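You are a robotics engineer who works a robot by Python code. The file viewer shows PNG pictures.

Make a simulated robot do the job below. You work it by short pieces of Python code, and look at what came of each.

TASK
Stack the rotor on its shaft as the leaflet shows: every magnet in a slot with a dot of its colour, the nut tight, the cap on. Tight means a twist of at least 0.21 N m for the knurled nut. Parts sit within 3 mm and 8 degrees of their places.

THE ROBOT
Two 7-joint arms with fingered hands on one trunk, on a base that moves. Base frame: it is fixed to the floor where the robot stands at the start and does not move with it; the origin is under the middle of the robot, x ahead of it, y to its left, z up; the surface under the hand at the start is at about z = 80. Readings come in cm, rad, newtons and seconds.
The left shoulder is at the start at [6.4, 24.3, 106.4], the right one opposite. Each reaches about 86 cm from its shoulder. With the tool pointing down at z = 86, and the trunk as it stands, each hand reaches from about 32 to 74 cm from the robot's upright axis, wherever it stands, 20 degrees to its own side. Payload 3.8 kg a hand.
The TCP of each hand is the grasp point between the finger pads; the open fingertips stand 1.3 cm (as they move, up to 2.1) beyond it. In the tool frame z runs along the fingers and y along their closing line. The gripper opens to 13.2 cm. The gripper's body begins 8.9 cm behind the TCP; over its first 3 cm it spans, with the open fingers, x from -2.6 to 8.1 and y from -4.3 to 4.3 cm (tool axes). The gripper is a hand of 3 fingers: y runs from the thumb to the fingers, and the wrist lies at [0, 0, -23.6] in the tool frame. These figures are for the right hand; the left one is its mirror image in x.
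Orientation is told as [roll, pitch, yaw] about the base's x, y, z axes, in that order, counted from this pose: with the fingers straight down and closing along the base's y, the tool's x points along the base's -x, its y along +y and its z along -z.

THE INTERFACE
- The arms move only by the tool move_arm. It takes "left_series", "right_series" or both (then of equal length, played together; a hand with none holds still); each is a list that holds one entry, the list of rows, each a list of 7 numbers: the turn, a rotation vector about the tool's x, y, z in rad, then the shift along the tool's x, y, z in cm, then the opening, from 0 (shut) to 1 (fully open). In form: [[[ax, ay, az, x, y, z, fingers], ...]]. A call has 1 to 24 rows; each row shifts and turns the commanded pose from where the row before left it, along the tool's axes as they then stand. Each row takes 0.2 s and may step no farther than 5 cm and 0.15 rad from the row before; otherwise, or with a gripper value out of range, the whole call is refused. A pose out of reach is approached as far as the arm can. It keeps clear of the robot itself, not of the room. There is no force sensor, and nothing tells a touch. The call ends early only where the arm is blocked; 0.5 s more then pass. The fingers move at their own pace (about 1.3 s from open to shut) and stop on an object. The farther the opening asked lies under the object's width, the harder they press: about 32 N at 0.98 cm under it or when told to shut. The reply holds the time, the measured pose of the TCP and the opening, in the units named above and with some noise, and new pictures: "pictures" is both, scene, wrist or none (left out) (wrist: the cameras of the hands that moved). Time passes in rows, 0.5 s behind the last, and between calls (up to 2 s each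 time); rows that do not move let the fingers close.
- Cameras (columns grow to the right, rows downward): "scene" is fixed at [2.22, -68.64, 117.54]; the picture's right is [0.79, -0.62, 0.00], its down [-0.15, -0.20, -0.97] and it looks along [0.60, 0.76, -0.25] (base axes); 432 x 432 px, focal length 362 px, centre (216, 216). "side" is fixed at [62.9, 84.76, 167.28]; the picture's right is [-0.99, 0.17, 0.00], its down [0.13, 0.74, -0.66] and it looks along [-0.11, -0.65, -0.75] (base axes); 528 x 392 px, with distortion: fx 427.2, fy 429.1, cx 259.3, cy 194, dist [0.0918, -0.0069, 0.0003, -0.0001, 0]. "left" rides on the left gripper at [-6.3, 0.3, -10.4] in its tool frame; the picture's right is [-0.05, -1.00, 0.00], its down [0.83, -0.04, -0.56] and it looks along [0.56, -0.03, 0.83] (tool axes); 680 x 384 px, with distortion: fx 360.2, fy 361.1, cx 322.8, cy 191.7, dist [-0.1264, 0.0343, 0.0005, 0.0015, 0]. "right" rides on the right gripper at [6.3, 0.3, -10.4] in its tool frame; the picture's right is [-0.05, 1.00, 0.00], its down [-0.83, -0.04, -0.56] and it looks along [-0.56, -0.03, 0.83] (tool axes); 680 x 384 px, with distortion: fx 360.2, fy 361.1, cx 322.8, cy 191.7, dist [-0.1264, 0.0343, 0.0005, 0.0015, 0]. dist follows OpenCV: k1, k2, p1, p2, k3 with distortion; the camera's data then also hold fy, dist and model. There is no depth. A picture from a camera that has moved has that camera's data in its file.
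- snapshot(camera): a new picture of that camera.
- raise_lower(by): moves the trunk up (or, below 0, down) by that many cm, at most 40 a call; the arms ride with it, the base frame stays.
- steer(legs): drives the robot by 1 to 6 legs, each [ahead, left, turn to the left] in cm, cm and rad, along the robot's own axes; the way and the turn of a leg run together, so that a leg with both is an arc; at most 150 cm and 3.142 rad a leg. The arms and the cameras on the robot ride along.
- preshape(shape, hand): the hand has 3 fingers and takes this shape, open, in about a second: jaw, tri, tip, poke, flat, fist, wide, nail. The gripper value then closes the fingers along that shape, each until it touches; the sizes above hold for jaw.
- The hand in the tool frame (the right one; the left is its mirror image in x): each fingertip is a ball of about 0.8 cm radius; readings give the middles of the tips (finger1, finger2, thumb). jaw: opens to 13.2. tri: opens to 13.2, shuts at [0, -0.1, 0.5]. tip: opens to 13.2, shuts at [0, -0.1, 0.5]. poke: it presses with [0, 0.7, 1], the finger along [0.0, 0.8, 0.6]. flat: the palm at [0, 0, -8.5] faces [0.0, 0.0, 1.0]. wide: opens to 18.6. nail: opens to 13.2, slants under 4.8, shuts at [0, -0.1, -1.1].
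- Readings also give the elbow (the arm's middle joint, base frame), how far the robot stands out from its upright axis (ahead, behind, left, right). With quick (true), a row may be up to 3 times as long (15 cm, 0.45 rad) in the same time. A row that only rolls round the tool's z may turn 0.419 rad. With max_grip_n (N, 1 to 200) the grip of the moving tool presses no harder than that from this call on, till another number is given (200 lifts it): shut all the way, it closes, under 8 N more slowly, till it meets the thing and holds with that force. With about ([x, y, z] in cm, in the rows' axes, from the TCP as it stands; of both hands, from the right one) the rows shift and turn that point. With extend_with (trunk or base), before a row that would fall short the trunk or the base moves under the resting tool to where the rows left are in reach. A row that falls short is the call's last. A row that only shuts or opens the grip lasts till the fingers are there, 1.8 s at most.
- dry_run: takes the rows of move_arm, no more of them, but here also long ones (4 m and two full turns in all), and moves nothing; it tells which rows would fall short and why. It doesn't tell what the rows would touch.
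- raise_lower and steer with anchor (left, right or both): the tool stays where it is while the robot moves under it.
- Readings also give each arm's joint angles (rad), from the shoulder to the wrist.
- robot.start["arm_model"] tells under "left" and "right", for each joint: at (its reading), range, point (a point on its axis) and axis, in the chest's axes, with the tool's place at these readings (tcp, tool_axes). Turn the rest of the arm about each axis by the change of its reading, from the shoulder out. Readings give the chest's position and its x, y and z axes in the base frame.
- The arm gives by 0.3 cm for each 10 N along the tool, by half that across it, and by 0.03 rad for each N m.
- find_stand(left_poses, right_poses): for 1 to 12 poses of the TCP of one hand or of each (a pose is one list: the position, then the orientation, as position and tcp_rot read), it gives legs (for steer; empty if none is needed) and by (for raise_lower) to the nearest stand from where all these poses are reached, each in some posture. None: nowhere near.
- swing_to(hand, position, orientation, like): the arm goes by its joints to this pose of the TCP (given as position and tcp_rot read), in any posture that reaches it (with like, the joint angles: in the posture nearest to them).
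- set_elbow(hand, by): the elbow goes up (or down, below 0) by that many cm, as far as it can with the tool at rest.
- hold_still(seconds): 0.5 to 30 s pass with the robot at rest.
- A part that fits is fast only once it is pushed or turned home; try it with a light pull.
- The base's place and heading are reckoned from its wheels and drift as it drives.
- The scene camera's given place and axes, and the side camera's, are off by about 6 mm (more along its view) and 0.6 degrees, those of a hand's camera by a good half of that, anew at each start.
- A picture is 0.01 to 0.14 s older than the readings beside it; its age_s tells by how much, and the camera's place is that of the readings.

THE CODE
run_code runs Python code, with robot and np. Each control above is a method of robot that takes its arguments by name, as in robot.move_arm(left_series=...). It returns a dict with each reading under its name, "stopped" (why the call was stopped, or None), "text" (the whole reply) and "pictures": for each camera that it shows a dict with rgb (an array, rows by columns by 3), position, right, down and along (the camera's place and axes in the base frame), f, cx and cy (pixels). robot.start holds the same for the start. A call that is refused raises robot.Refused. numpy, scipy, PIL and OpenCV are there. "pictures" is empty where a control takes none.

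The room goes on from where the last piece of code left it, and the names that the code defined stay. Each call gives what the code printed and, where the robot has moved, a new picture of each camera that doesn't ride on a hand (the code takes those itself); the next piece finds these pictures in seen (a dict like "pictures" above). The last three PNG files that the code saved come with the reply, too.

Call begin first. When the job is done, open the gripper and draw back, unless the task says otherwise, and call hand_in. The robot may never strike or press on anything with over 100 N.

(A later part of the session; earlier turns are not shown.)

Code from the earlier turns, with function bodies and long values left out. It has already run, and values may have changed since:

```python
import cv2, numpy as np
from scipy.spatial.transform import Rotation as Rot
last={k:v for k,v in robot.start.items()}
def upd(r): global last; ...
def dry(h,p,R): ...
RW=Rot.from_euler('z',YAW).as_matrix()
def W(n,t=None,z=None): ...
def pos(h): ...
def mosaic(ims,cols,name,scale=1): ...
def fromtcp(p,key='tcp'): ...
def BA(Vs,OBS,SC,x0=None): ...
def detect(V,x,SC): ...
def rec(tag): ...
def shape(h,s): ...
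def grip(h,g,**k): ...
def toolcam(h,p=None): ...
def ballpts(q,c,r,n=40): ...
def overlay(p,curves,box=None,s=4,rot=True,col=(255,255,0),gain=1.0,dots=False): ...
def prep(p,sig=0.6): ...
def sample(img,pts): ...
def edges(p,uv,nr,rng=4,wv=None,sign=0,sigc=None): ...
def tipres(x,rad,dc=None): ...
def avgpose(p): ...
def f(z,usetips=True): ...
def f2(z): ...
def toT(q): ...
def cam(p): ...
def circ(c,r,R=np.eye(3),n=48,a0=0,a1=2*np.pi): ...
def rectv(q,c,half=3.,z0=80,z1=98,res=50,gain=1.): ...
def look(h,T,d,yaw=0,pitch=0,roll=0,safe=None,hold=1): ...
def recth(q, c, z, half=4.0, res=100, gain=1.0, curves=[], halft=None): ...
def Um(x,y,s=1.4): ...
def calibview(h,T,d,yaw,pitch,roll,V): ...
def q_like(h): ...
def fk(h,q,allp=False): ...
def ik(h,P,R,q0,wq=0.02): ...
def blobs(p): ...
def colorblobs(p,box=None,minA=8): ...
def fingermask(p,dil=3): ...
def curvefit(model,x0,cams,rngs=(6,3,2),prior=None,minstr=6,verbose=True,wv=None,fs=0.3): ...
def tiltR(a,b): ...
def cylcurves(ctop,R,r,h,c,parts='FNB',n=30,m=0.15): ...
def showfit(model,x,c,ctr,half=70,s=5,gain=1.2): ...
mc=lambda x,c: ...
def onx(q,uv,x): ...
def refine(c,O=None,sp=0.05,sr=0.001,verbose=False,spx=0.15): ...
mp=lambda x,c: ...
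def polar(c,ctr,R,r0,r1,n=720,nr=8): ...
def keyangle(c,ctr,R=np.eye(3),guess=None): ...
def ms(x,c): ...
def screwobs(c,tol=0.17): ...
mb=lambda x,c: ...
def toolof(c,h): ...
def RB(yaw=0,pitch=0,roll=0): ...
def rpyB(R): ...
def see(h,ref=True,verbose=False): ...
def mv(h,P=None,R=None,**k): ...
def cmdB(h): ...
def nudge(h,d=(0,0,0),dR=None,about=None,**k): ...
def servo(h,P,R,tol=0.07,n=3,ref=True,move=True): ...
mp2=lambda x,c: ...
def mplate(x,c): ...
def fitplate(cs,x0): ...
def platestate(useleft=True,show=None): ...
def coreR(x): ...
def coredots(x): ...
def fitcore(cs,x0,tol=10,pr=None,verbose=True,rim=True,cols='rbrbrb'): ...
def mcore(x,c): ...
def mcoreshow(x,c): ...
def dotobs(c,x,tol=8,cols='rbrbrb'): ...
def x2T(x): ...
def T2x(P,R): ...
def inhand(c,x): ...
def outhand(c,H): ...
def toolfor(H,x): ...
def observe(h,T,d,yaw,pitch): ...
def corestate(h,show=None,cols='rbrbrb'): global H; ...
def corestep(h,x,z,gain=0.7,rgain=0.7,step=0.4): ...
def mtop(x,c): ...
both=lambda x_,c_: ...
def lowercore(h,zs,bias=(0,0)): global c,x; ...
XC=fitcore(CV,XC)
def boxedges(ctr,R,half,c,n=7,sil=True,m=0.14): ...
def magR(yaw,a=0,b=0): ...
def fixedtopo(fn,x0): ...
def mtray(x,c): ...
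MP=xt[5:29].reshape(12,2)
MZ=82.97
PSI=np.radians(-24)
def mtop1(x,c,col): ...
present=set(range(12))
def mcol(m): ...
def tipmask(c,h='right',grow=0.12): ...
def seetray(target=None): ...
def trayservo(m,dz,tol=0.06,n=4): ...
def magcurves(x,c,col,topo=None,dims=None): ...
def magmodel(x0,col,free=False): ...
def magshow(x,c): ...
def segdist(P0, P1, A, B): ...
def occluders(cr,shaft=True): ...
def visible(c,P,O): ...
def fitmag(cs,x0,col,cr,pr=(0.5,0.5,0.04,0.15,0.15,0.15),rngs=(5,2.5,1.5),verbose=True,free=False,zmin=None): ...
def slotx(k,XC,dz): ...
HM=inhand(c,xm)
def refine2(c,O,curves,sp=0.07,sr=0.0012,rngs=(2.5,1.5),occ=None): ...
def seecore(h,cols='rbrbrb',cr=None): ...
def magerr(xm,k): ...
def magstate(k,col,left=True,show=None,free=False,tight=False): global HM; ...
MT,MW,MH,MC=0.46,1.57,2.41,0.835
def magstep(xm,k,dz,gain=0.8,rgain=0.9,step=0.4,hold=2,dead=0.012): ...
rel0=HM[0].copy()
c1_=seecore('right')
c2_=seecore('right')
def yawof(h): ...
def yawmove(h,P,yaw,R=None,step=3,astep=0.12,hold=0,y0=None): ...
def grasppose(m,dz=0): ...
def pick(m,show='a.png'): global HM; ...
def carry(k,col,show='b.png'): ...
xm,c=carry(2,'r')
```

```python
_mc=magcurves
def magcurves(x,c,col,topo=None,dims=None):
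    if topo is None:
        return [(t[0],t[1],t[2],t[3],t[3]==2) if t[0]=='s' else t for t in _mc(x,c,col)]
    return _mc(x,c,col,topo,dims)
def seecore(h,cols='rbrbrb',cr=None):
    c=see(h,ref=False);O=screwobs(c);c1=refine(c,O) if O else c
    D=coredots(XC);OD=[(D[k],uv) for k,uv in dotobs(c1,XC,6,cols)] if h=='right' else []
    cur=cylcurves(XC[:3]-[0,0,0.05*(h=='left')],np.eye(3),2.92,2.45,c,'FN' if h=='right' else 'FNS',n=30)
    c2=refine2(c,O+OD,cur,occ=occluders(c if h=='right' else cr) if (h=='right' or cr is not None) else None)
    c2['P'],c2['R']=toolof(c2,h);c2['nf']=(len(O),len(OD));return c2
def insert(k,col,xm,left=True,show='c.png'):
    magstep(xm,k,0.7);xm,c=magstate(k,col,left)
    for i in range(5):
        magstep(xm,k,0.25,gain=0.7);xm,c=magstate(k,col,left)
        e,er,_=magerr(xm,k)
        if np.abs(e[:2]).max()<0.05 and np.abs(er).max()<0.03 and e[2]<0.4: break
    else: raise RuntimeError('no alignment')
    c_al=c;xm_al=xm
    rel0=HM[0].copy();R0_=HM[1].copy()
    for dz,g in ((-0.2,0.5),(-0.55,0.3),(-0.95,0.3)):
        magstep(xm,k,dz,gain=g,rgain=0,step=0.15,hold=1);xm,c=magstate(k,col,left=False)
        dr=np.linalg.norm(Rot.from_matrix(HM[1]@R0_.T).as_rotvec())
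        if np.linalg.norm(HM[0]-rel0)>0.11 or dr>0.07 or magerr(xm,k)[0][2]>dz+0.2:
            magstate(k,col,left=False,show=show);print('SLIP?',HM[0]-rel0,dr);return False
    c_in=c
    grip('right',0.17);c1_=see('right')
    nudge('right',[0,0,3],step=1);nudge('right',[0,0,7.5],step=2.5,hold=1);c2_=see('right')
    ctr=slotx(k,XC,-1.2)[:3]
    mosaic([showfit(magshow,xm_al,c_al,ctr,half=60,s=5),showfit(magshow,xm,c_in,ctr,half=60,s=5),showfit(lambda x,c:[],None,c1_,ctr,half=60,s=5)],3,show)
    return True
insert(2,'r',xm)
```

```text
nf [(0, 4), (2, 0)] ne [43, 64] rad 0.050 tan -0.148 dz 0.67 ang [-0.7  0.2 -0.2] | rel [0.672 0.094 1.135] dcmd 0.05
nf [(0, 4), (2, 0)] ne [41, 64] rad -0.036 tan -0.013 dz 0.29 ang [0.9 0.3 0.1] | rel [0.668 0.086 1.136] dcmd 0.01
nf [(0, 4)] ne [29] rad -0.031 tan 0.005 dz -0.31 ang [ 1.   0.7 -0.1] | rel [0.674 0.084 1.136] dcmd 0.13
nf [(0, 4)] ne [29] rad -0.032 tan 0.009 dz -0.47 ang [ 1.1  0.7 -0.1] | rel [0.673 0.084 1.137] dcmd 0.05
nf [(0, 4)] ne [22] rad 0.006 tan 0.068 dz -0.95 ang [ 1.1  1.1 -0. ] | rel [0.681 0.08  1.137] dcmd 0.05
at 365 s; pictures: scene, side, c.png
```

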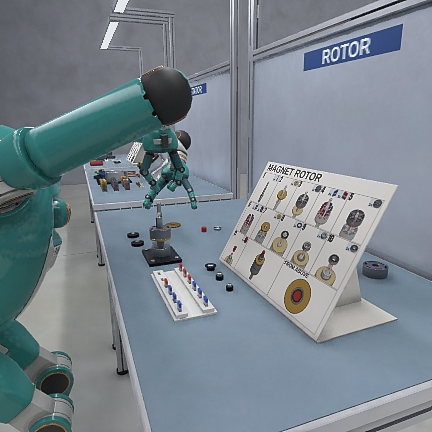

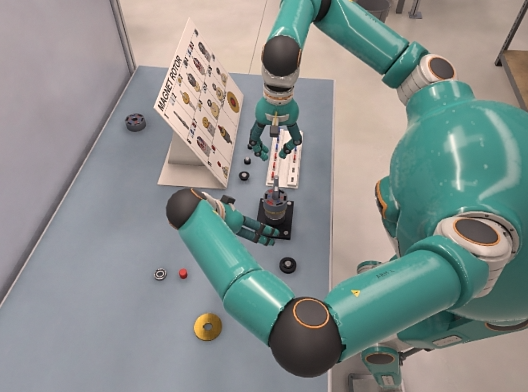

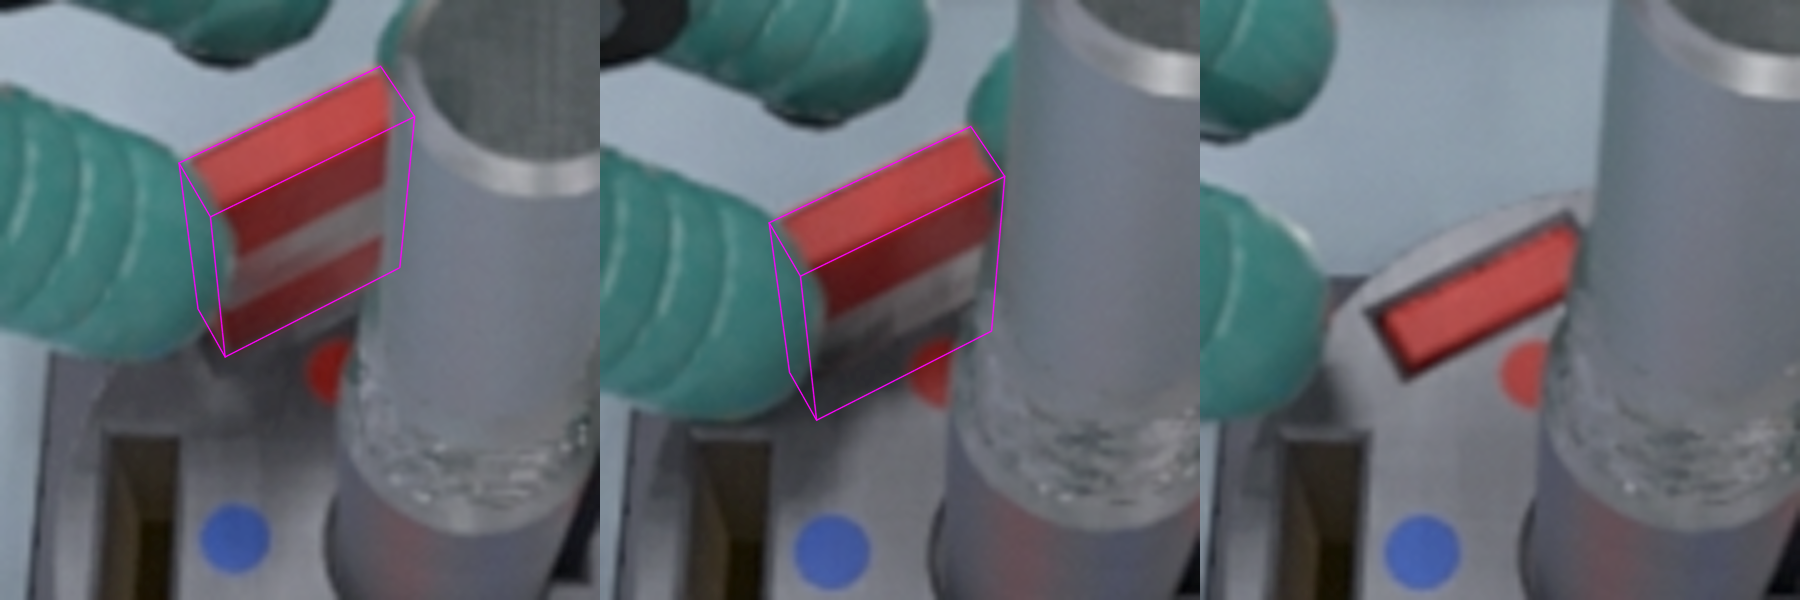

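```python
pick(2)
xm,c=carry(0,'r')
```

```text
tray err [-0.048  0.068  0.009] sh [0.023 0.096 0.009] it 2
tray err [ 0.051 -0.03   0.02 ] sh [ 0.04   0.037 -0.007] it 1
picked 2 w 0.62 [[1.13, 1.29, 0.53], [-1.22, 0.6, 0.38], [0.05, -1.51, 0.42]] rel [0.598 0.058 1.207] ang [-0.3  0.7] 0.2 ne 59
at top err [ 0.035 -0.167] q [2.175, 0.796, -1.026, 1.941, 1.915, -1.81, -2.566]
nf [(2, 4), (2, 0)] ne [46, 47] rad -0.042 tan -0.154 dz 1.46 ang [-1.5  1.8  0.2] | rel [0.576 0.066 1.137] dcmd -0.01
at 391 s; pictures: scene, side, a.png, b.png
```

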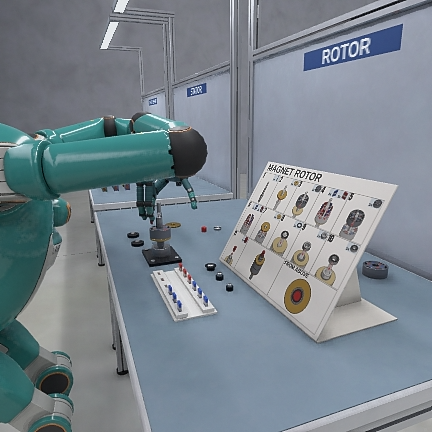

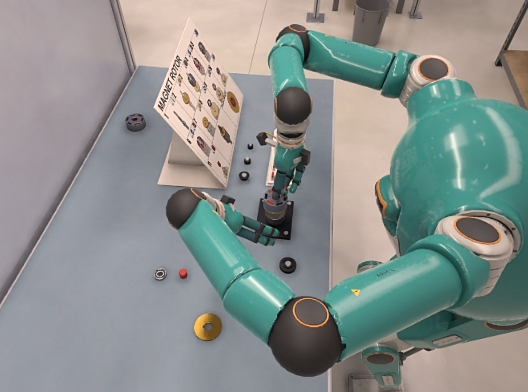

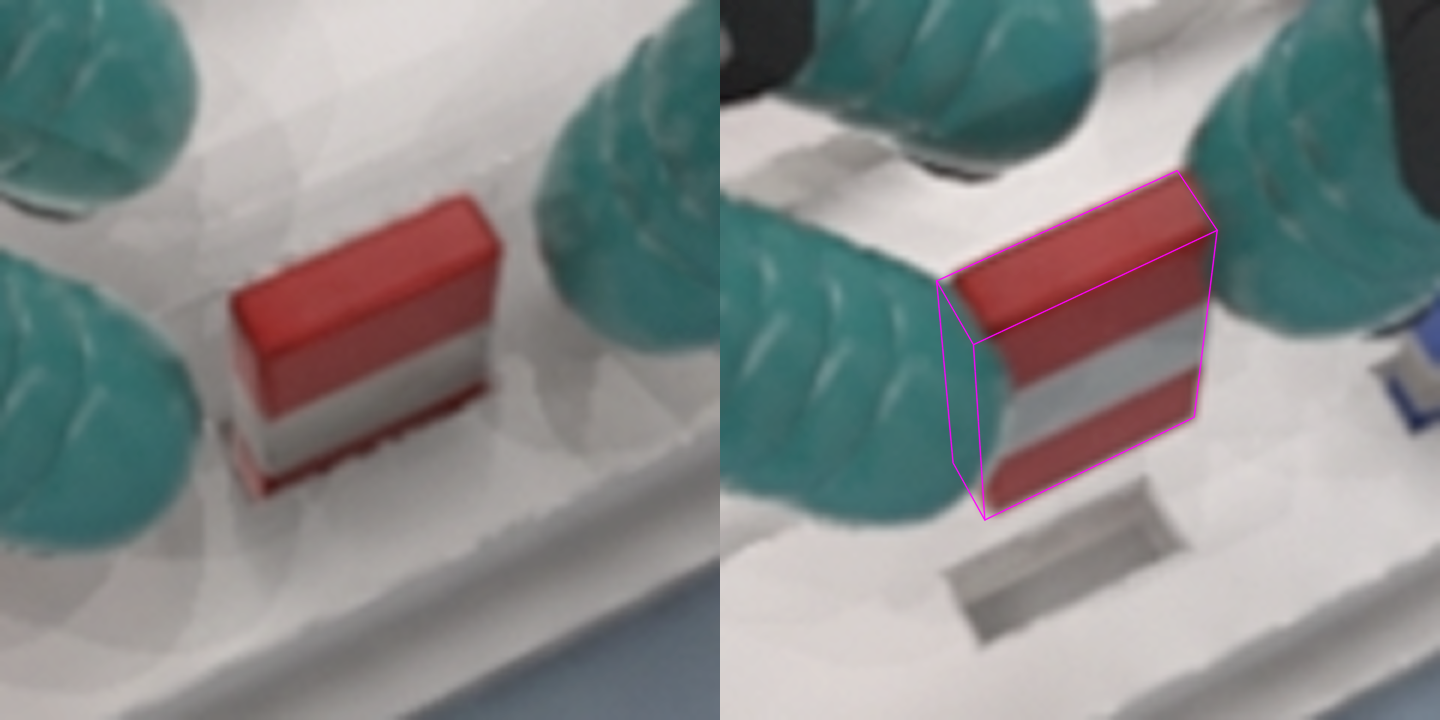

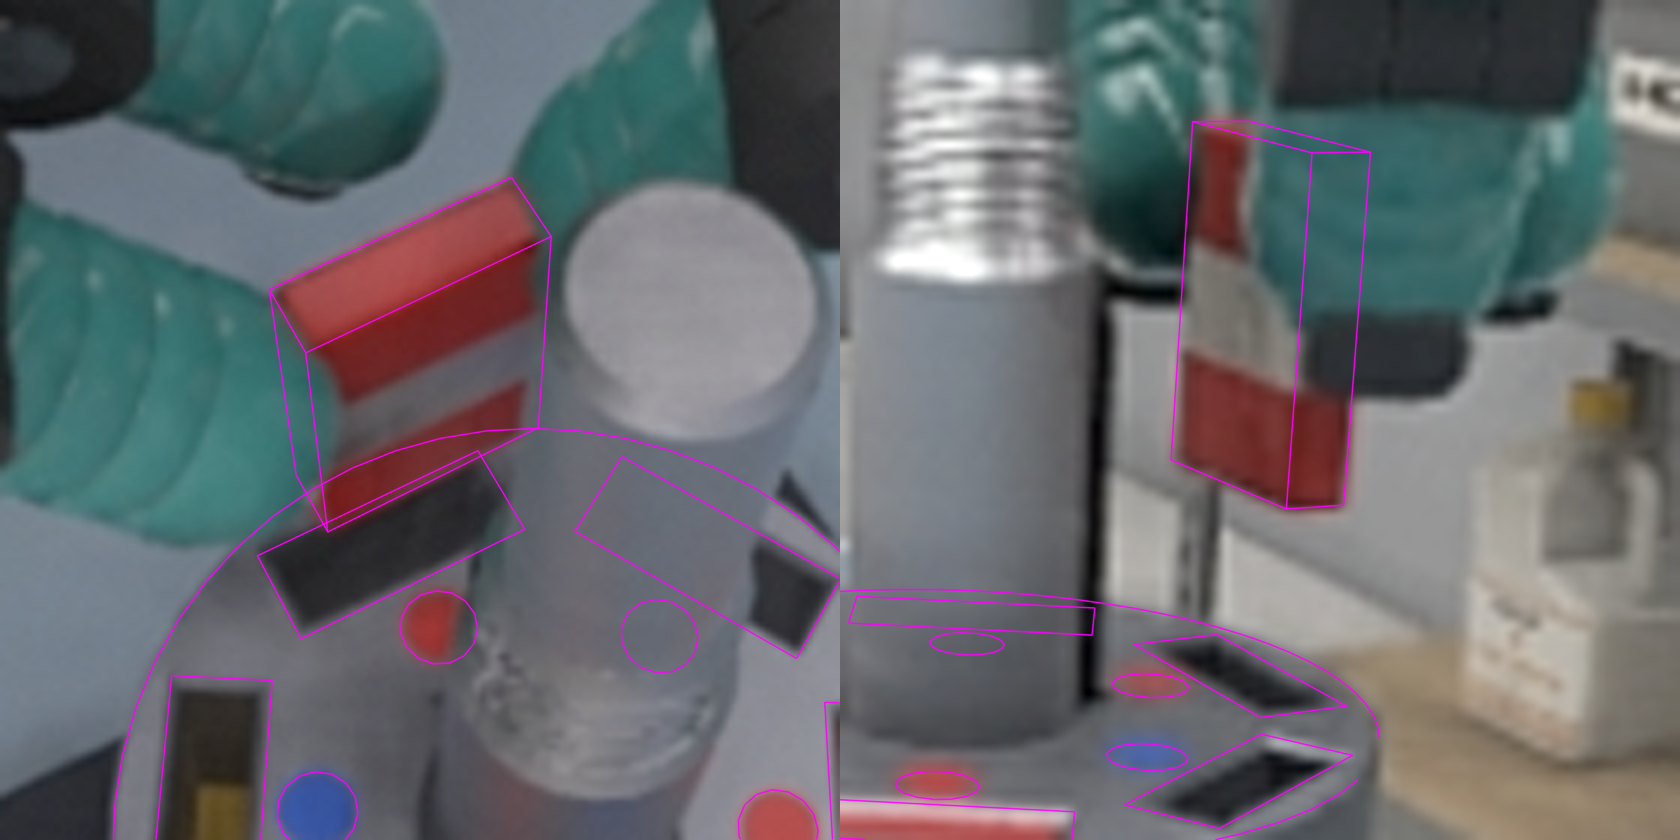

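```python
if insert(0,'r',xm):
    pick(3)
    xm,c=carry(3,'b')
```

```text
nf [(2, 4), (2, 0)] ne [38, 45] rad -0.041 tan -0.117 dz 0.70 ang [-1.   0.4 -0.6] | rel [0.575 0.008 1.094] dcmd 0.03
nf [(2, 4), (2, 0)] ne [41, 43] rad 0.035 tan 0.007 dz 0.30 ang [2.  0.6 0.3] | rel [0.567 0.024 1.122] dcmd -0.04
nf [(2, 4), (2, 0)] ne [34, 25] rad -0.010 tan 0.067 dz 0.18 ang [0.1 0.5 0.4] | rel [0.567 0.04  1.14 ] dcmd 0.00
nf [(2, 4), (2, 0)] ne [40, 46] rad -0.049 tan -0.054 dz 0.29 ang [-0.2  0.3  0.4] | rel [0.573 0.032 1.12 ] dcmd -0.01
nf [(2, 4), (2, 0)] ne [34, 25] rad 0.072 tan -0.017 dz 0.18 ang [-0.8  0.5 -0.2] | rel [0.571 0.02  1.118] dcmd 0.06
nf [(2, 4), (2, 0)] ne [47, 45] rad 0.050 tan 0.129 dz 0.32 ang [1.6 0.2 0.8] | rel [0.575 0.037 1.115] dcmd -0.00
Traceback (most recent call last):
  File "code65", line 2, in <module>
    if insert(0,'r',xm):
       ~~~~~~^^^^^^^^^^
  File "code63", line 19, in insert
    else: raise RuntimeError('no alignment')
          ^^^^^^^^^^^^^^^^^^^^^^^^^^^^^^^^^^
RuntimeError: no alignment
at 396 s; pictures: scene, side
```

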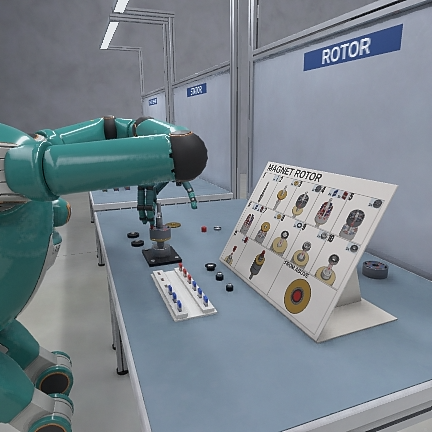

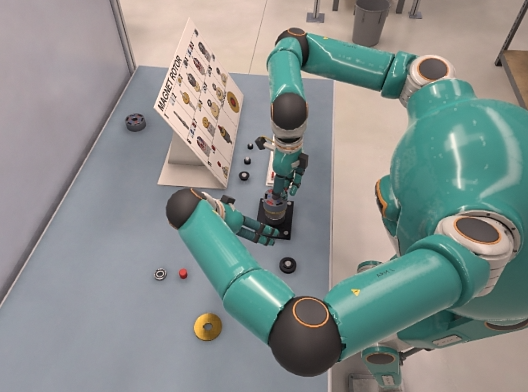

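```python
def insert(k,col,xm,left=True,show='c.png',first=True):
    if first:
        magstep(xm,k,0.9,gain=0.6,rgain=0.7,dead=0.017);xm,c=magstate(k,col,left)
        magstep(xm,k,0.5,gain=0.5,rgain=0.5,dead=0.025);xm,c=magstate(k,col,left)
    for i in range(7):
        e,er,_=magerr(xm,k)
        magstep(xm,k,0.2 if i==0 else float(np.clip(e[2],0.15,0.3)),gain=0.45,rgain=0.5,dead=0.04);xm,c=magstate(k,col,left)
        e,er,_=magerr(xm,k)
        if np.abs(e[:2]).max()<0.05 and np.abs(er).max()<0.045 and e[2]<0.4: break
    else: raise RuntimeError('no alignment')
    c_al=c;xm_al=xm
    rel0=HM[0].copy();R0_=HM[1].copy()
    for dz,g in ((-0.2,0.3),(-0.55,0.3),(-0.95,0.3)):
        magstep(xm,k,dz,gain=g,rgain=0,step=0.15,hold=1);xm,c=magstate(k,col,left=False)
        dr=np.linalg.norm(Rot.from_matrix(HM[1]@R0_.T).as_rotvec())
        if np.linalg.norm(HM[0]-rel0)>0.11 or dr>0.07 or magerr(xm,k)[0][2]>dz+0.2:
            magstate(k,col,left=False,show=show);print('SLIP?',HM[0]-rel0,dr);return False
    c_in=c
    grip('right',0.17);c1_=see('right')
    nudge('right',[0,0,3],step=1);nudge('right',[0,0,7.5],step=2.5,hold=1)
    ctr=slotx(k,XC,-1.2)[:3]
    mosaic([showfit(magshow,xm_al,c_al,ctr,half=60,s=5),showfit(magshow,xm,c_in,ctr,half=60,s=5),showfit(lambda x,c:[],None,c1_,ctr,half=60,s=5)],3,show)
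    return True
xm,c=magstate(0,'r')
if insert(0,'r',xm,first=False):
    pick(3)
    xm,c=carry(3,'b')
```

```text
nf [(2, 4), (2, 0)] ne [46, 43] rad 0.047 tan 0.114 dz 0.32 ang [1.3 0.2 0.6] | rel [0.574 0.029 1.109] dcmd 0.00
nf [(2, 4), (2, 0)] ne [31, 26] rad 0.003 tan -0.021 dz 0.21 ang [-0.1  0.4 -0.3] | rel [0.576 0.022 1.109] dcmd -0.01
nf [(2, 4)] ne [29] rad -0.031 tan -0.036 dz -0.21 ang [-0.4  0.4 -0. ] | rel [0.569 0.011 1.11 ] dcmd 0.00
nf [(2, 4)] ne [29] rad -0.023 tan -0.025 dz -0.57 ang [-0.4 -0.  -0.1] | rel [0.567 0.02  1.111] dcmd 0.02
nf [(2, 4)] ne [21] rad -0.021 tan -0.035 dz -0.96 ang [-0.7  0.1  0. ] | rel [0.565 0.016 1.111] dcmd 0.03
DEV [ 0.329  0.174 -0.148] 0.014977454193198287 01, 1.655, -1.497, 2.349, 1.646, -1.314, -0.038]
right_elbow: [15.7, -24.6, 115.26]
right joints allow a turn about the tool's z of: [2.967, -2.967]
trunk travel left (down, up): [-37.6, 10.5]
robot x, y, heading: [8.79, 31.1, -0.287]
stands out: [60.5, 28.0, 50.3, 59.2]
chest position: [12.88, 30.31, 107.64]
chest axes: [[0.8592, -0.252, -0.4453], [0.2814, 0.9596, 0.0], [0.4273, -0.1253, 0.8954]]
DEV [ 0.373  0.127 -0.138] 0.013251559653992082 01, 1.655, -1.496, 2.353, 1.646, -1.314, -0.026]
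right_elbow: [15.7, -24.6, 115.26]
right joints allow a turn about the tool's z of: [2.967, -2.967]
trunk travel left (down, up): [-37.6, 10.5]
robot x, y, heading: [8.79, 31.1, -0.287]
stands out: [60.5, 28.0, 50.3, 59.2]
chest position: [12.88, 30.32, 107.64]
chest axes: [[0.8592, -0.252, -0.4453], [0.2814, 0.9596, 0.0], [0.4273, -0.1253, 0.8954]]
tray err [-0.03  -0.035  0.035] sh [ 0.002 -0.008 -0.049] it 2
tray err [-0.038  0.007 -0.067] sh [-0.044  0.015 -0.028] it 1
picked 3 w 0.73 [[1.26, 1.4, 0.47], [-1.17, 0.37, 0.34], [0.0, -1.36, 0.42]] rel [0.636 0.153 1.295] ang [-3.   0.1] 0.2 ne 62
at top err [ 0.011 -0.156] q [2.368, 0.881, -1.384, 1.789, 1.991, -1.588, 0.3]
nf [(2, 4), (2, 0)] ne [44, 42] rad -0.011 tan -0.265 dz 1.47 ang [-5.8  0.8  0.3] | rel [0.624 0.121 1.232] dcmd -0.00
at 428 s; pictures: scene, side, c.png, a.png, b.png
```

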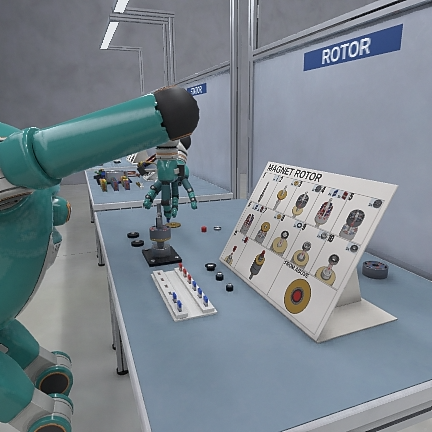

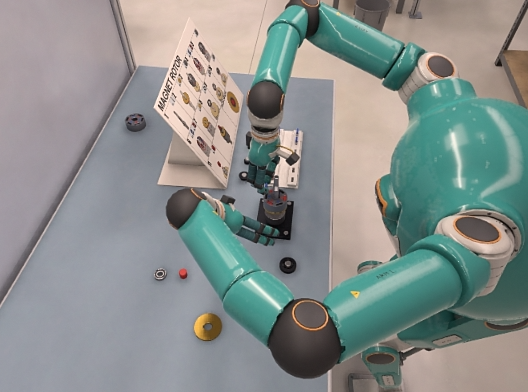

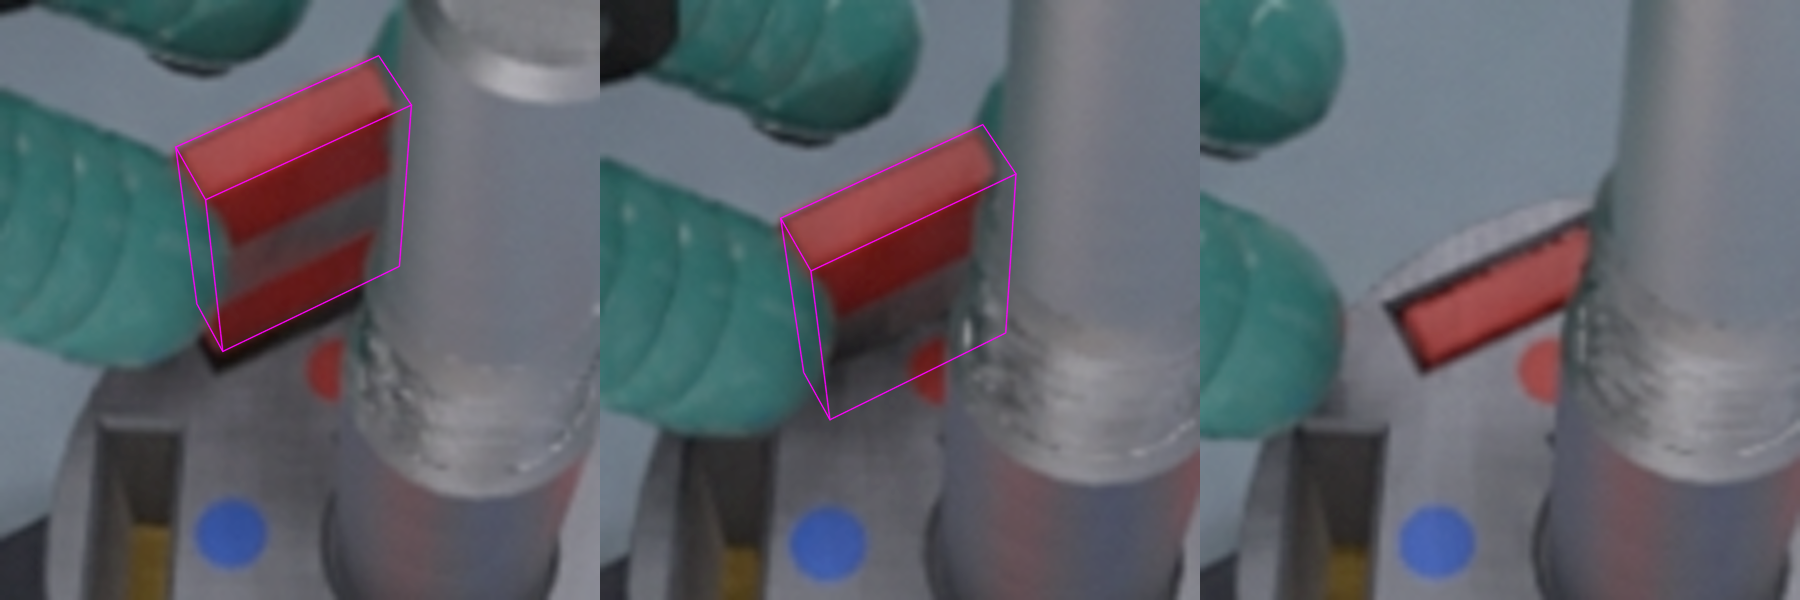

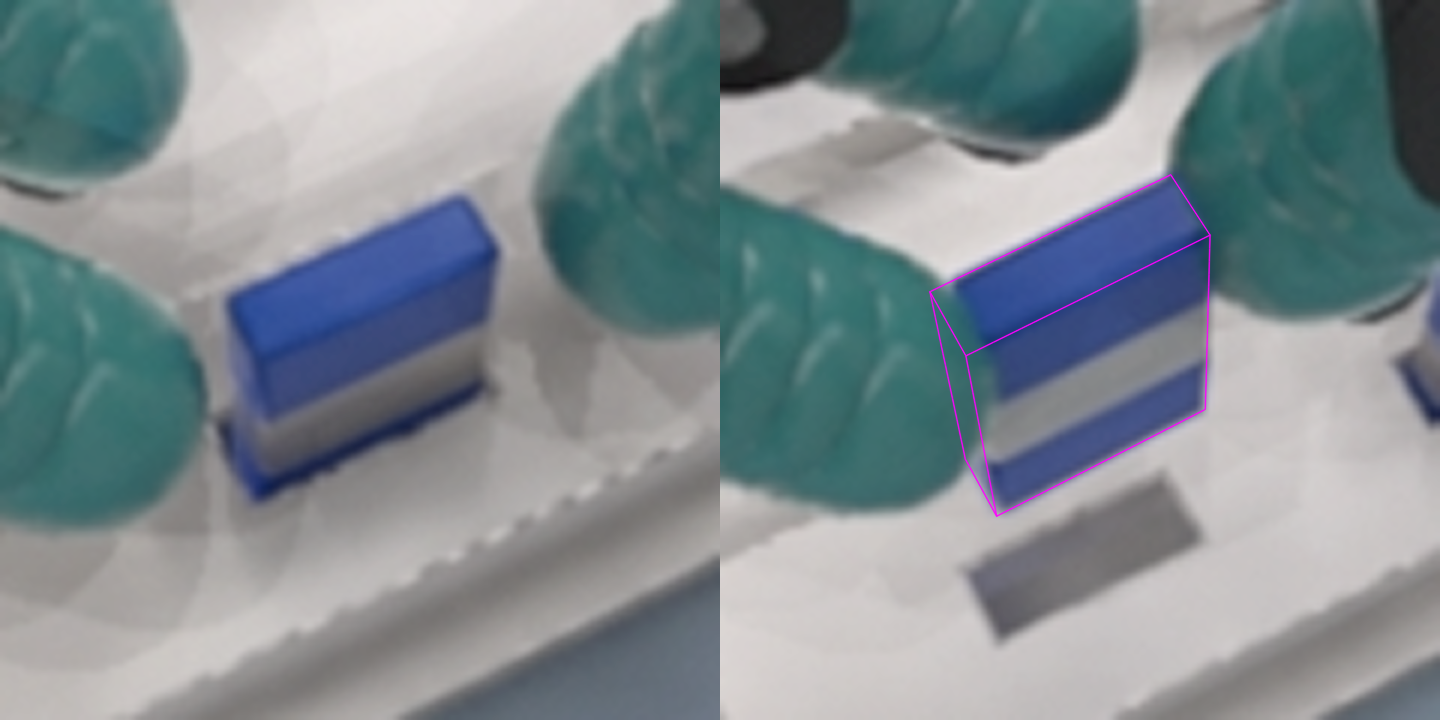

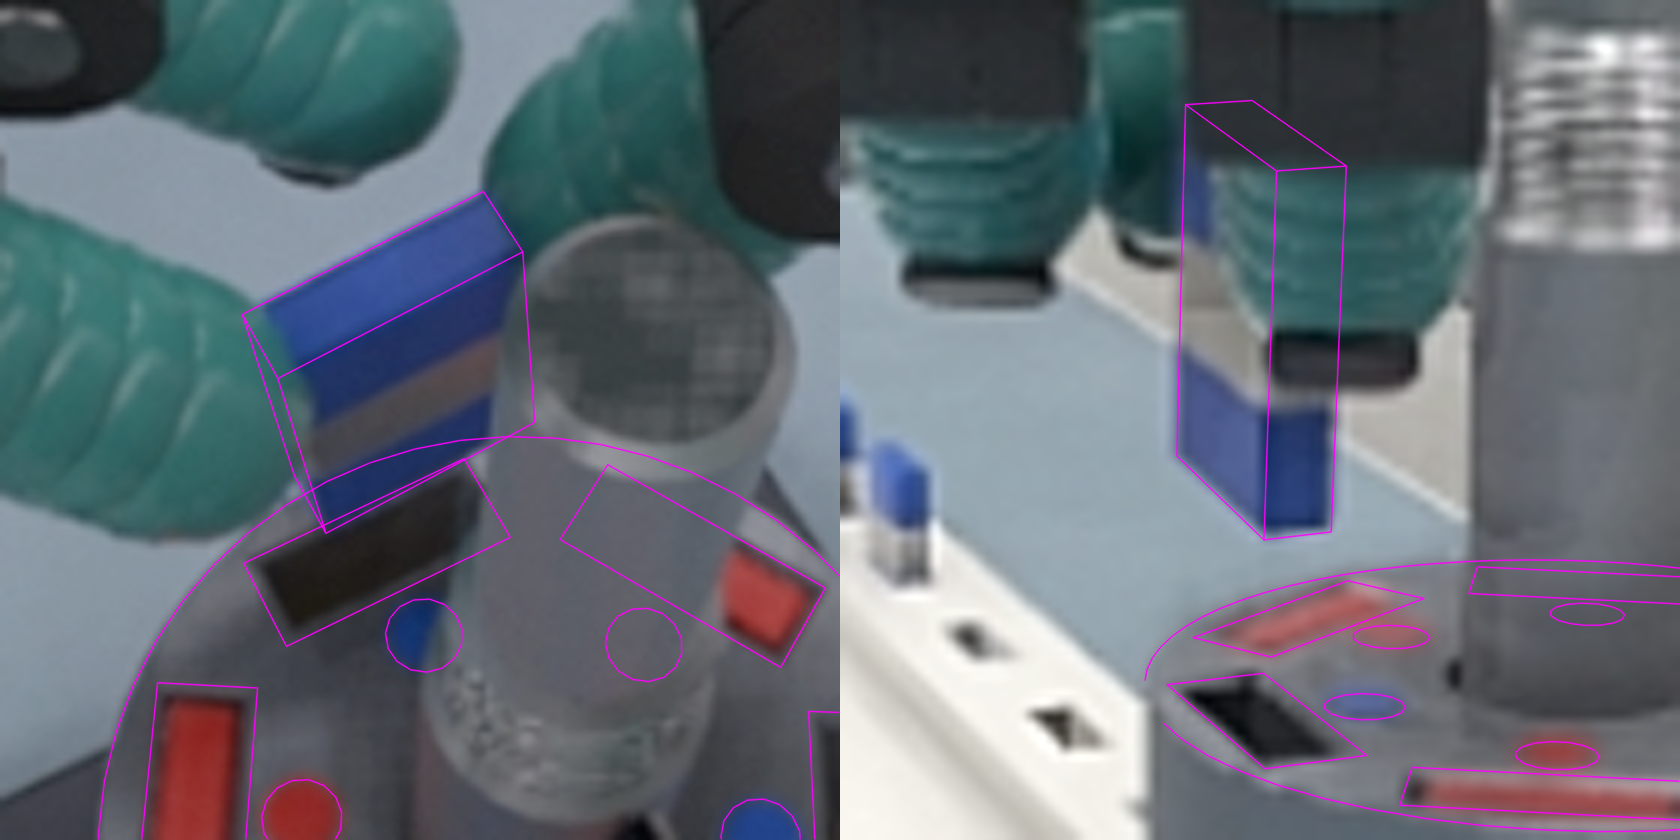

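```python
if insert(3,'b',xm):
    pick(4)
    xm,c=carry(5,'b')
```

```text
nf [(2, 4), (2, 0)] ne [32, 43] rad 0.054 tan -0.125 dz 0.93 ang [0.1 0.4 0.9] | rel [0.602 0.083 1.236] dcmd -0.05
nf [(2, 4), (2, 0)] ne [29, 41] rad -0.021 tan -0.069 dz 0.52 ang [1.7 0.3 1. ] | rel [0.602 0.059 1.216] dcmd -0.04
nf [(2, 4), (2, 0)] ne [22, 22] rad 0.002 tan -0.029 dz 0.18 ang [0.4 0.9 0.6] | rel [0.583 0.032 1.238] dcmd -0.04
nf [(2, 4)] ne [20] rad 0.026 tan -0.057 dz -0.31 ang [0.2 0.5 1.2] | rel [0.568 0.017 1.237] dcmd 0.06
nf [(2, 4)] ne [20] rad 0.025 tan -0.062 dz -0.46 ang [0.1 0.7 1.3] | rel [0.57  0.013 1.236] dcmd -0.03
nf [(2, 4)] ne [15] rad 0.022 tan -0.072 dz -0.90 ang [0.  0.5 1.4] | rel [0.566 0.007 1.236] dcmd -0.08
tray err [-0.071 -0.024  0.006] sh [0.046 0.011 0.013] it 1
DEV [ 0.372  0.033 -0.196] 0.014815889311369838 , 1.742, -1.541, 2.323, 1.609, -1.26, -0.157]
right_elbow: [12.87, -24.94, 115.56]
right joints allow a turn about the tool's z of: [3.142, -2.793]
trunk travel left (down, up): [-38.1, 10.1]
robot x, y, heading: [8.79, 31.1, -0.287]
stands out: [60.5, 28.0, 50.3, 60.6]
chest position: [12.83, 30.39, 107.86]
chest axes: [[0.8606, -0.2524, -0.4424], [0.2814, 0.9596, 0.0], [0.4245, -0.1245, 0.8968]]
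tray err [ 0.049 -0.003  0.024] sh [-0.01   0.071 -0.032] it 2
picked 4 w 0.59 [[1.19, 1.54, 0.54], [-1.13, 0.48, 0.27], [-0.02, -1.26, 0.39]] rel [0.521 0.175 1.202] ang [-1.5  0.4] 1.9 ne 58
at top err [-0.032 -0.18 ] q [2.239, 0.77, -1.182, 1.848, 1.913, -1.693, -1.576]
nf [(0, 4), (2, 0)] ne [49, 57] rad -0.035 tan 0.077 dz 1.40 ang [-1.5  1.3  0.5] | rel [0.587 0.217 1.133] dcmd 0.02
at 461 s; pictures: scene, side, c.png, a.png, b.png
```

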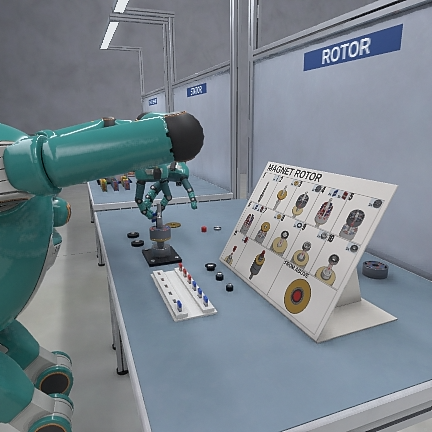

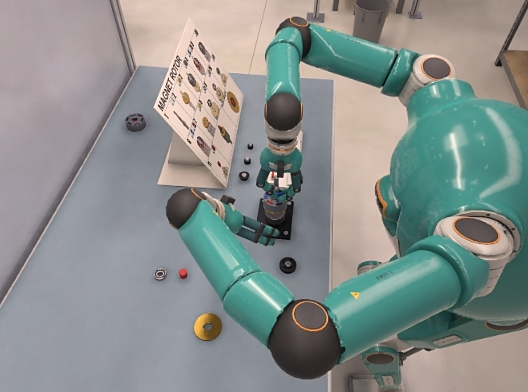

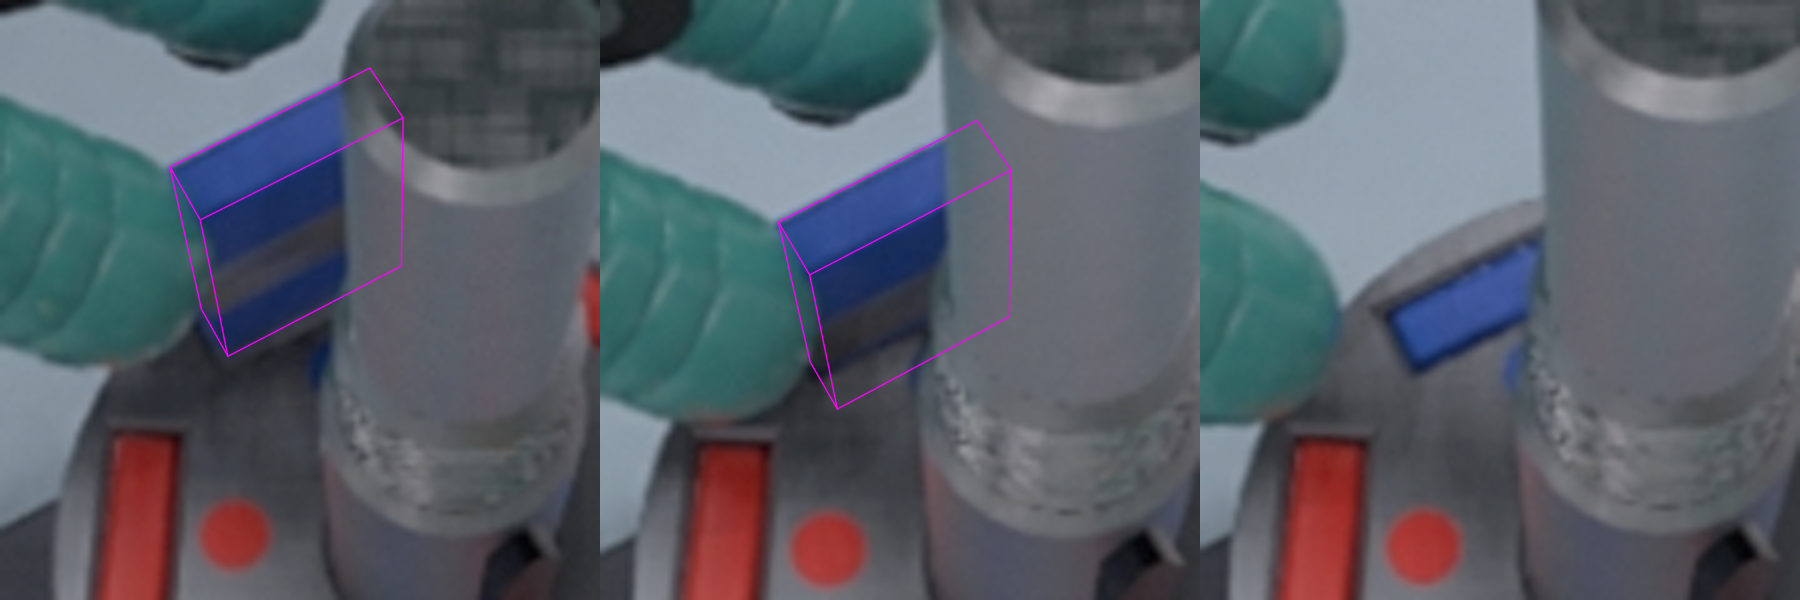

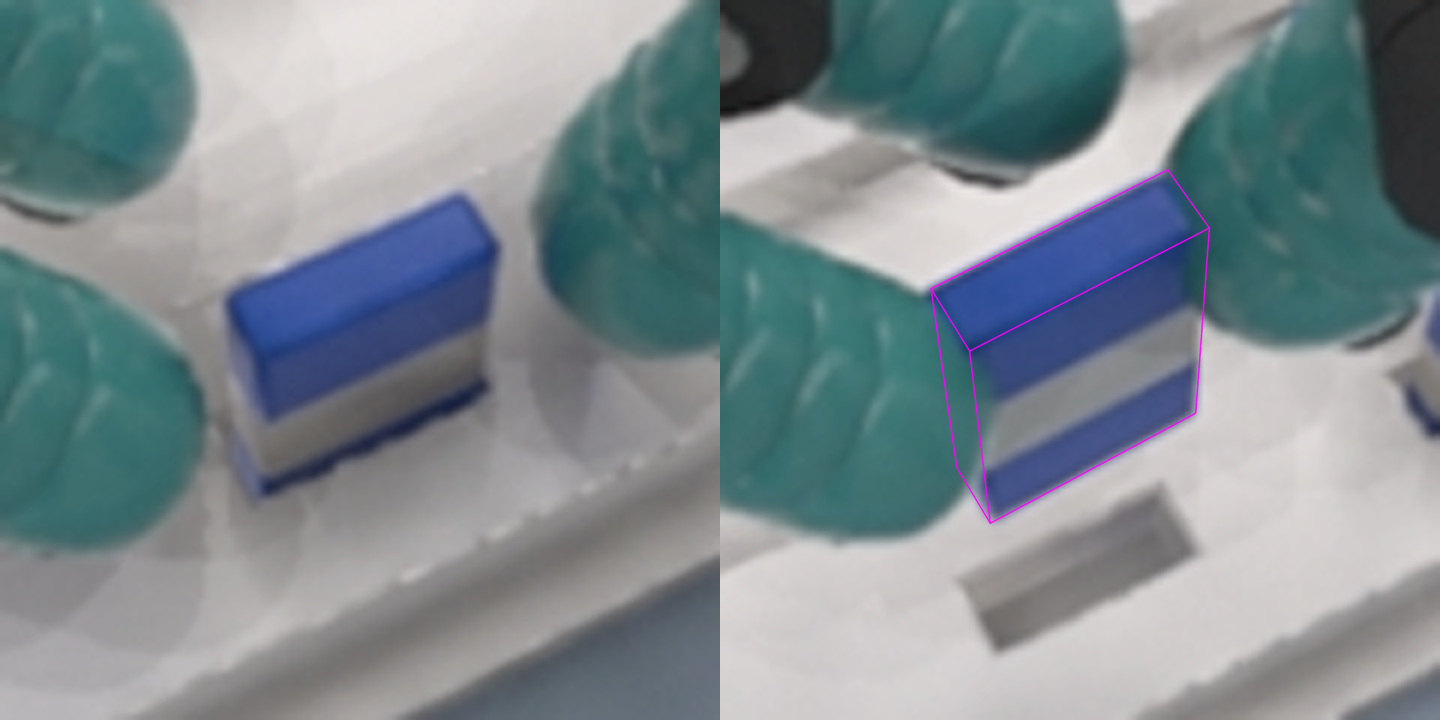

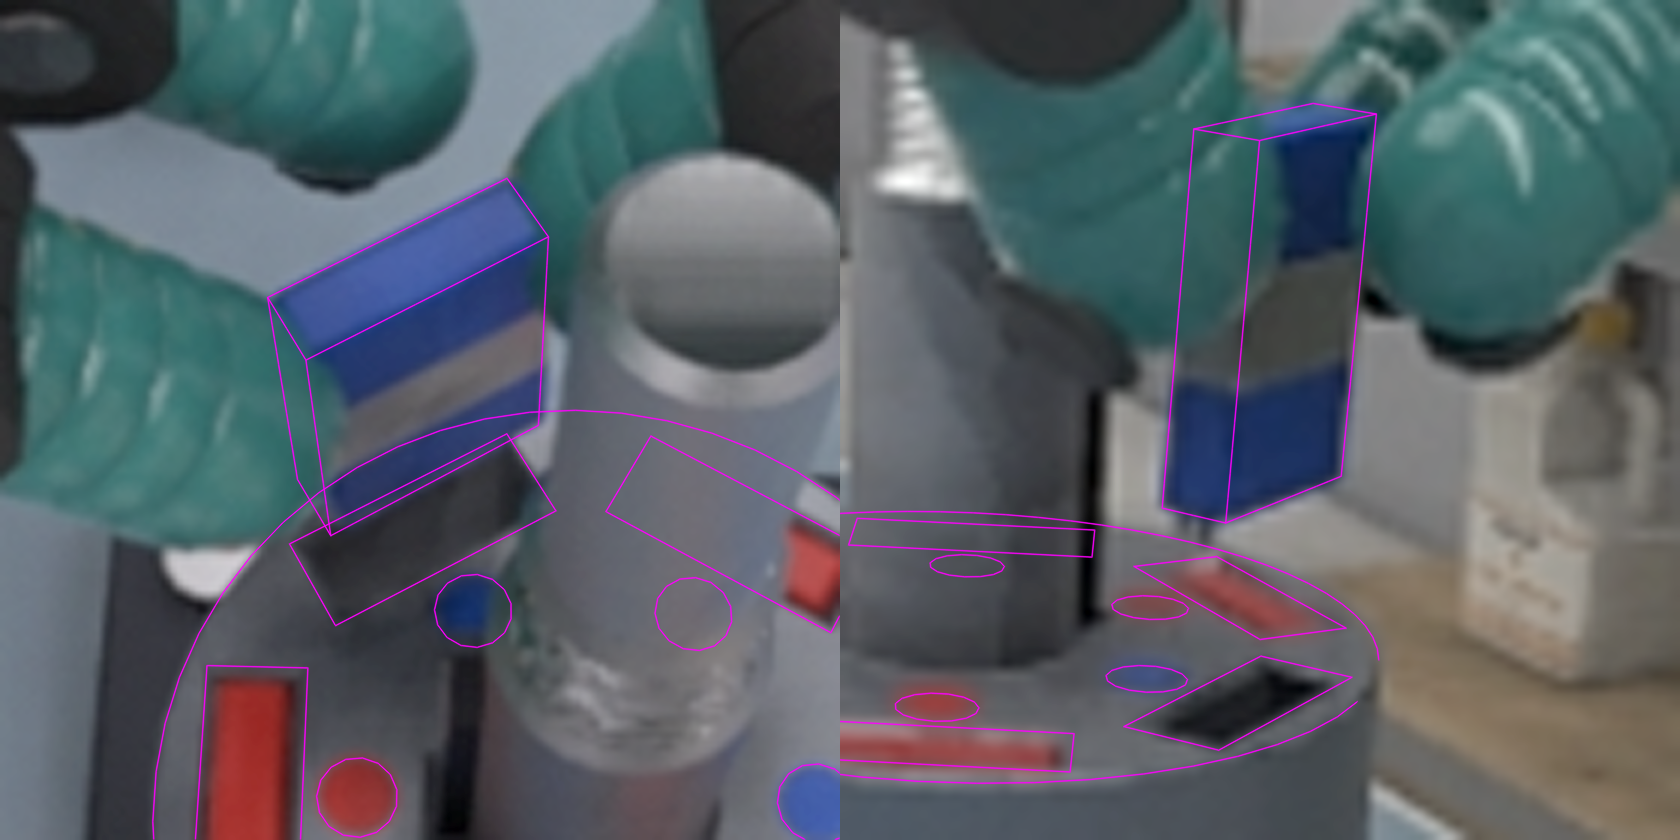

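```python
if insert(5,'b',xm):
    observe('left',[40.9,30.6,89.5],25,1.7,0.62)
    pick(5)
    xm,c=carry(1,'b')
```

```text
nf [(0, 4), (2, 0)] ne [44, 57] rad 0.110 tan -0.019 dz 0.88 ang [-1.1  0.5  0.5] | rel [0.577 0.208 1.138] dcmd 0.03
nf [(0, 4), (2, 0)] ne [37, 55] rad -0.040 tan 0.011 dz 0.47 ang [0.1 0.5 0.7] | rel [0.575 0.194 1.131] dcmd 0.07
nf [(0, 4), (2, 0)] ne [29, 38] rad -0.047 tan -0.005 dz 0.21 ang [0.4 0.9 0.9] | rel [0.569 0.189 1.147] dcmd 0.04
nf [(0, 4)] ne [28] rad -0.035 tan -0.009 dz -0.21 ang [0.4 0.6 1. ] | rel [0.556 0.174 1.148] dcmd 0.05
nf [(0, 4)] ne [27] rad -0.024 tan 0.000 dz -0.53 ang [0.3 0.6 0.9] | rel [0.561 0.189 1.148] dcmd 0.02
nf [(0, 4)] ne [20] rad -0.012 tan -0.010 dz -0.93 ang [0.4 0.2 0.8] | rel [0.553 0.192 1.149] dcmd 0.00
left at [38.907 42.637 93.543] elbow [ 24.528  82.584 118.13 ]
DEV [ 0.366  0.188 -0.18 ] 0.008952640672934912 , 1.864, -1.396, 2.278, 1.716, -1.326, -0.328]
right_elbow: [9.31, -24.54, 116.14]
right joints allow a turn about the tool's z of: [3.316, -2.618]
trunk travel left (down, up): [-37.5, 10.7]
robot x, y, heading: [8.79, 31.1, -0.287]
stands out: [47.9, 28.0, 56.9, 61.6]
chest position: [12.97, 30.33, 107.62]
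chest axes: [[0.8584, -0.2518, -0.4469], [0.2814, 0.9596, 0.0], [0.4288, -0.1257, 0.8946]]
tray err [-0.068 -0.067 -0.03 ] sh [ 0.006  0.002 -0.056] it 2
DEV [ 0.44   0.068 -0.019] 0.010612163254786797 , 1.848, -1.428, 2.285, 1.648, -1.253, -0.304]
right_elbow: [9.62, -25.04, 115.74]
right joints allow a turn about the tool's z of: [3.316, -2.618]
trunk travel left (down, up): [-37.7, 10.4]
robot x, y, heading: [8.79, 31.1, -0.287]
stands out: [47.9, 28.0, 56.9, 61.7]
chest position: [12.97, 30.32, 107.62]
chest axes: [[0.8584, -0.2517, -0.4469], [0.2814, 0.9596, 0.0], [0.4288, -0.1258, 0.8946]]
tray err [ 0.048 -0.013 -0.017] sh [ 0.032 -0.007 -0.091] it 1
DEV [ 0.38   0.078 -0.139] 0.010612163254786767 , 1.862, -1.405, 2.283, 1.681, -1.286, -0.318]
right_elbow: [9.32, -24.95, 115.79]
right joints allow a turn about the tool's z of: [3.316, -2.618]
trunk travel left (down, up): [-37.7, 10.4]
robot x, y, heading: [8.79, 31.1, -0.287]
stands out: [47.9, 28.0, 56.9, 61.7]
chest position: [12.97, 30.33, 107.62]
chest axes: [[0.8584, -0.2518, -0.4469], [0.2814, 0.9596, 0.0], [0.4288, -0.1258, 0.8946]]
DEV [ 0.5   -0.002 -0.009] 0.010612163254786736 6, 1.876, -1.375, 2.279, 1.721, -1.326, -0.33]
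right_elbow: [8.69, -24.77, 116.29]
right joints allow a turn about the tool's z of: [3.316, -2.618]
trunk travel left (down, up): [-37.7, 10.4]
robot x, y, heading: [8.79, 31.1, -0.287]
stands out: [47.9, 28.0, 56.9, 61.7]
chest position: [12.97, 30.33, 107.62]
chest axes: [[0.8584, -0.2518, -0.4469], [0.2814, 0.9596, 0.0], [0.4288, -0.1258, 0.8946]]
picked 5 w 0.92 [[1.23, 1.48, 0.52], [-1.13, 0.53, 0.33], [0.05, -1.3, 0.4]] rel [0.515 0.13  1.247] ang [-1.   1.3] 1.9 ne 60
DEV [0.39  0.008 0.19 ] 0.010612163254786736 , 1.888, -1.107, 2.142, 2.012, -1.733, -0.361]
right_elbow: [8.44, -24.02, 117.93]
right joints allow a turn about the tool's z of: [3.316, -2.618]
trunk travel left (down, up): [-37.7, 10.4]
robot x, y, heading: [8.79, 31.1, -0.287]
stands out: [47.9, 28.0, 56.9, 61.1]
chest position: [12.97, 30.33, 107.62]
chest axes: [[0.8584, -0.2517, -0.4469], [0.2814, 0.9596, 0.0], [0.4288, -0.1258, 0.8946]]
at top err [-0.113 -0.123] q [2.393, 0.956, -1.377, 1.969, 2.032, -1.559, 2.531]
nf [(2, 4), (2, 0)] ne [53, 43] rad -0.092 tan -0.032 dz 1.43 ang [-0.8  2.6 -0. ] | rel [0.584 0.126 1.135] dcmd 0.04
at 496 s; pictures: scene, side, c.png, a.png, b.png
```

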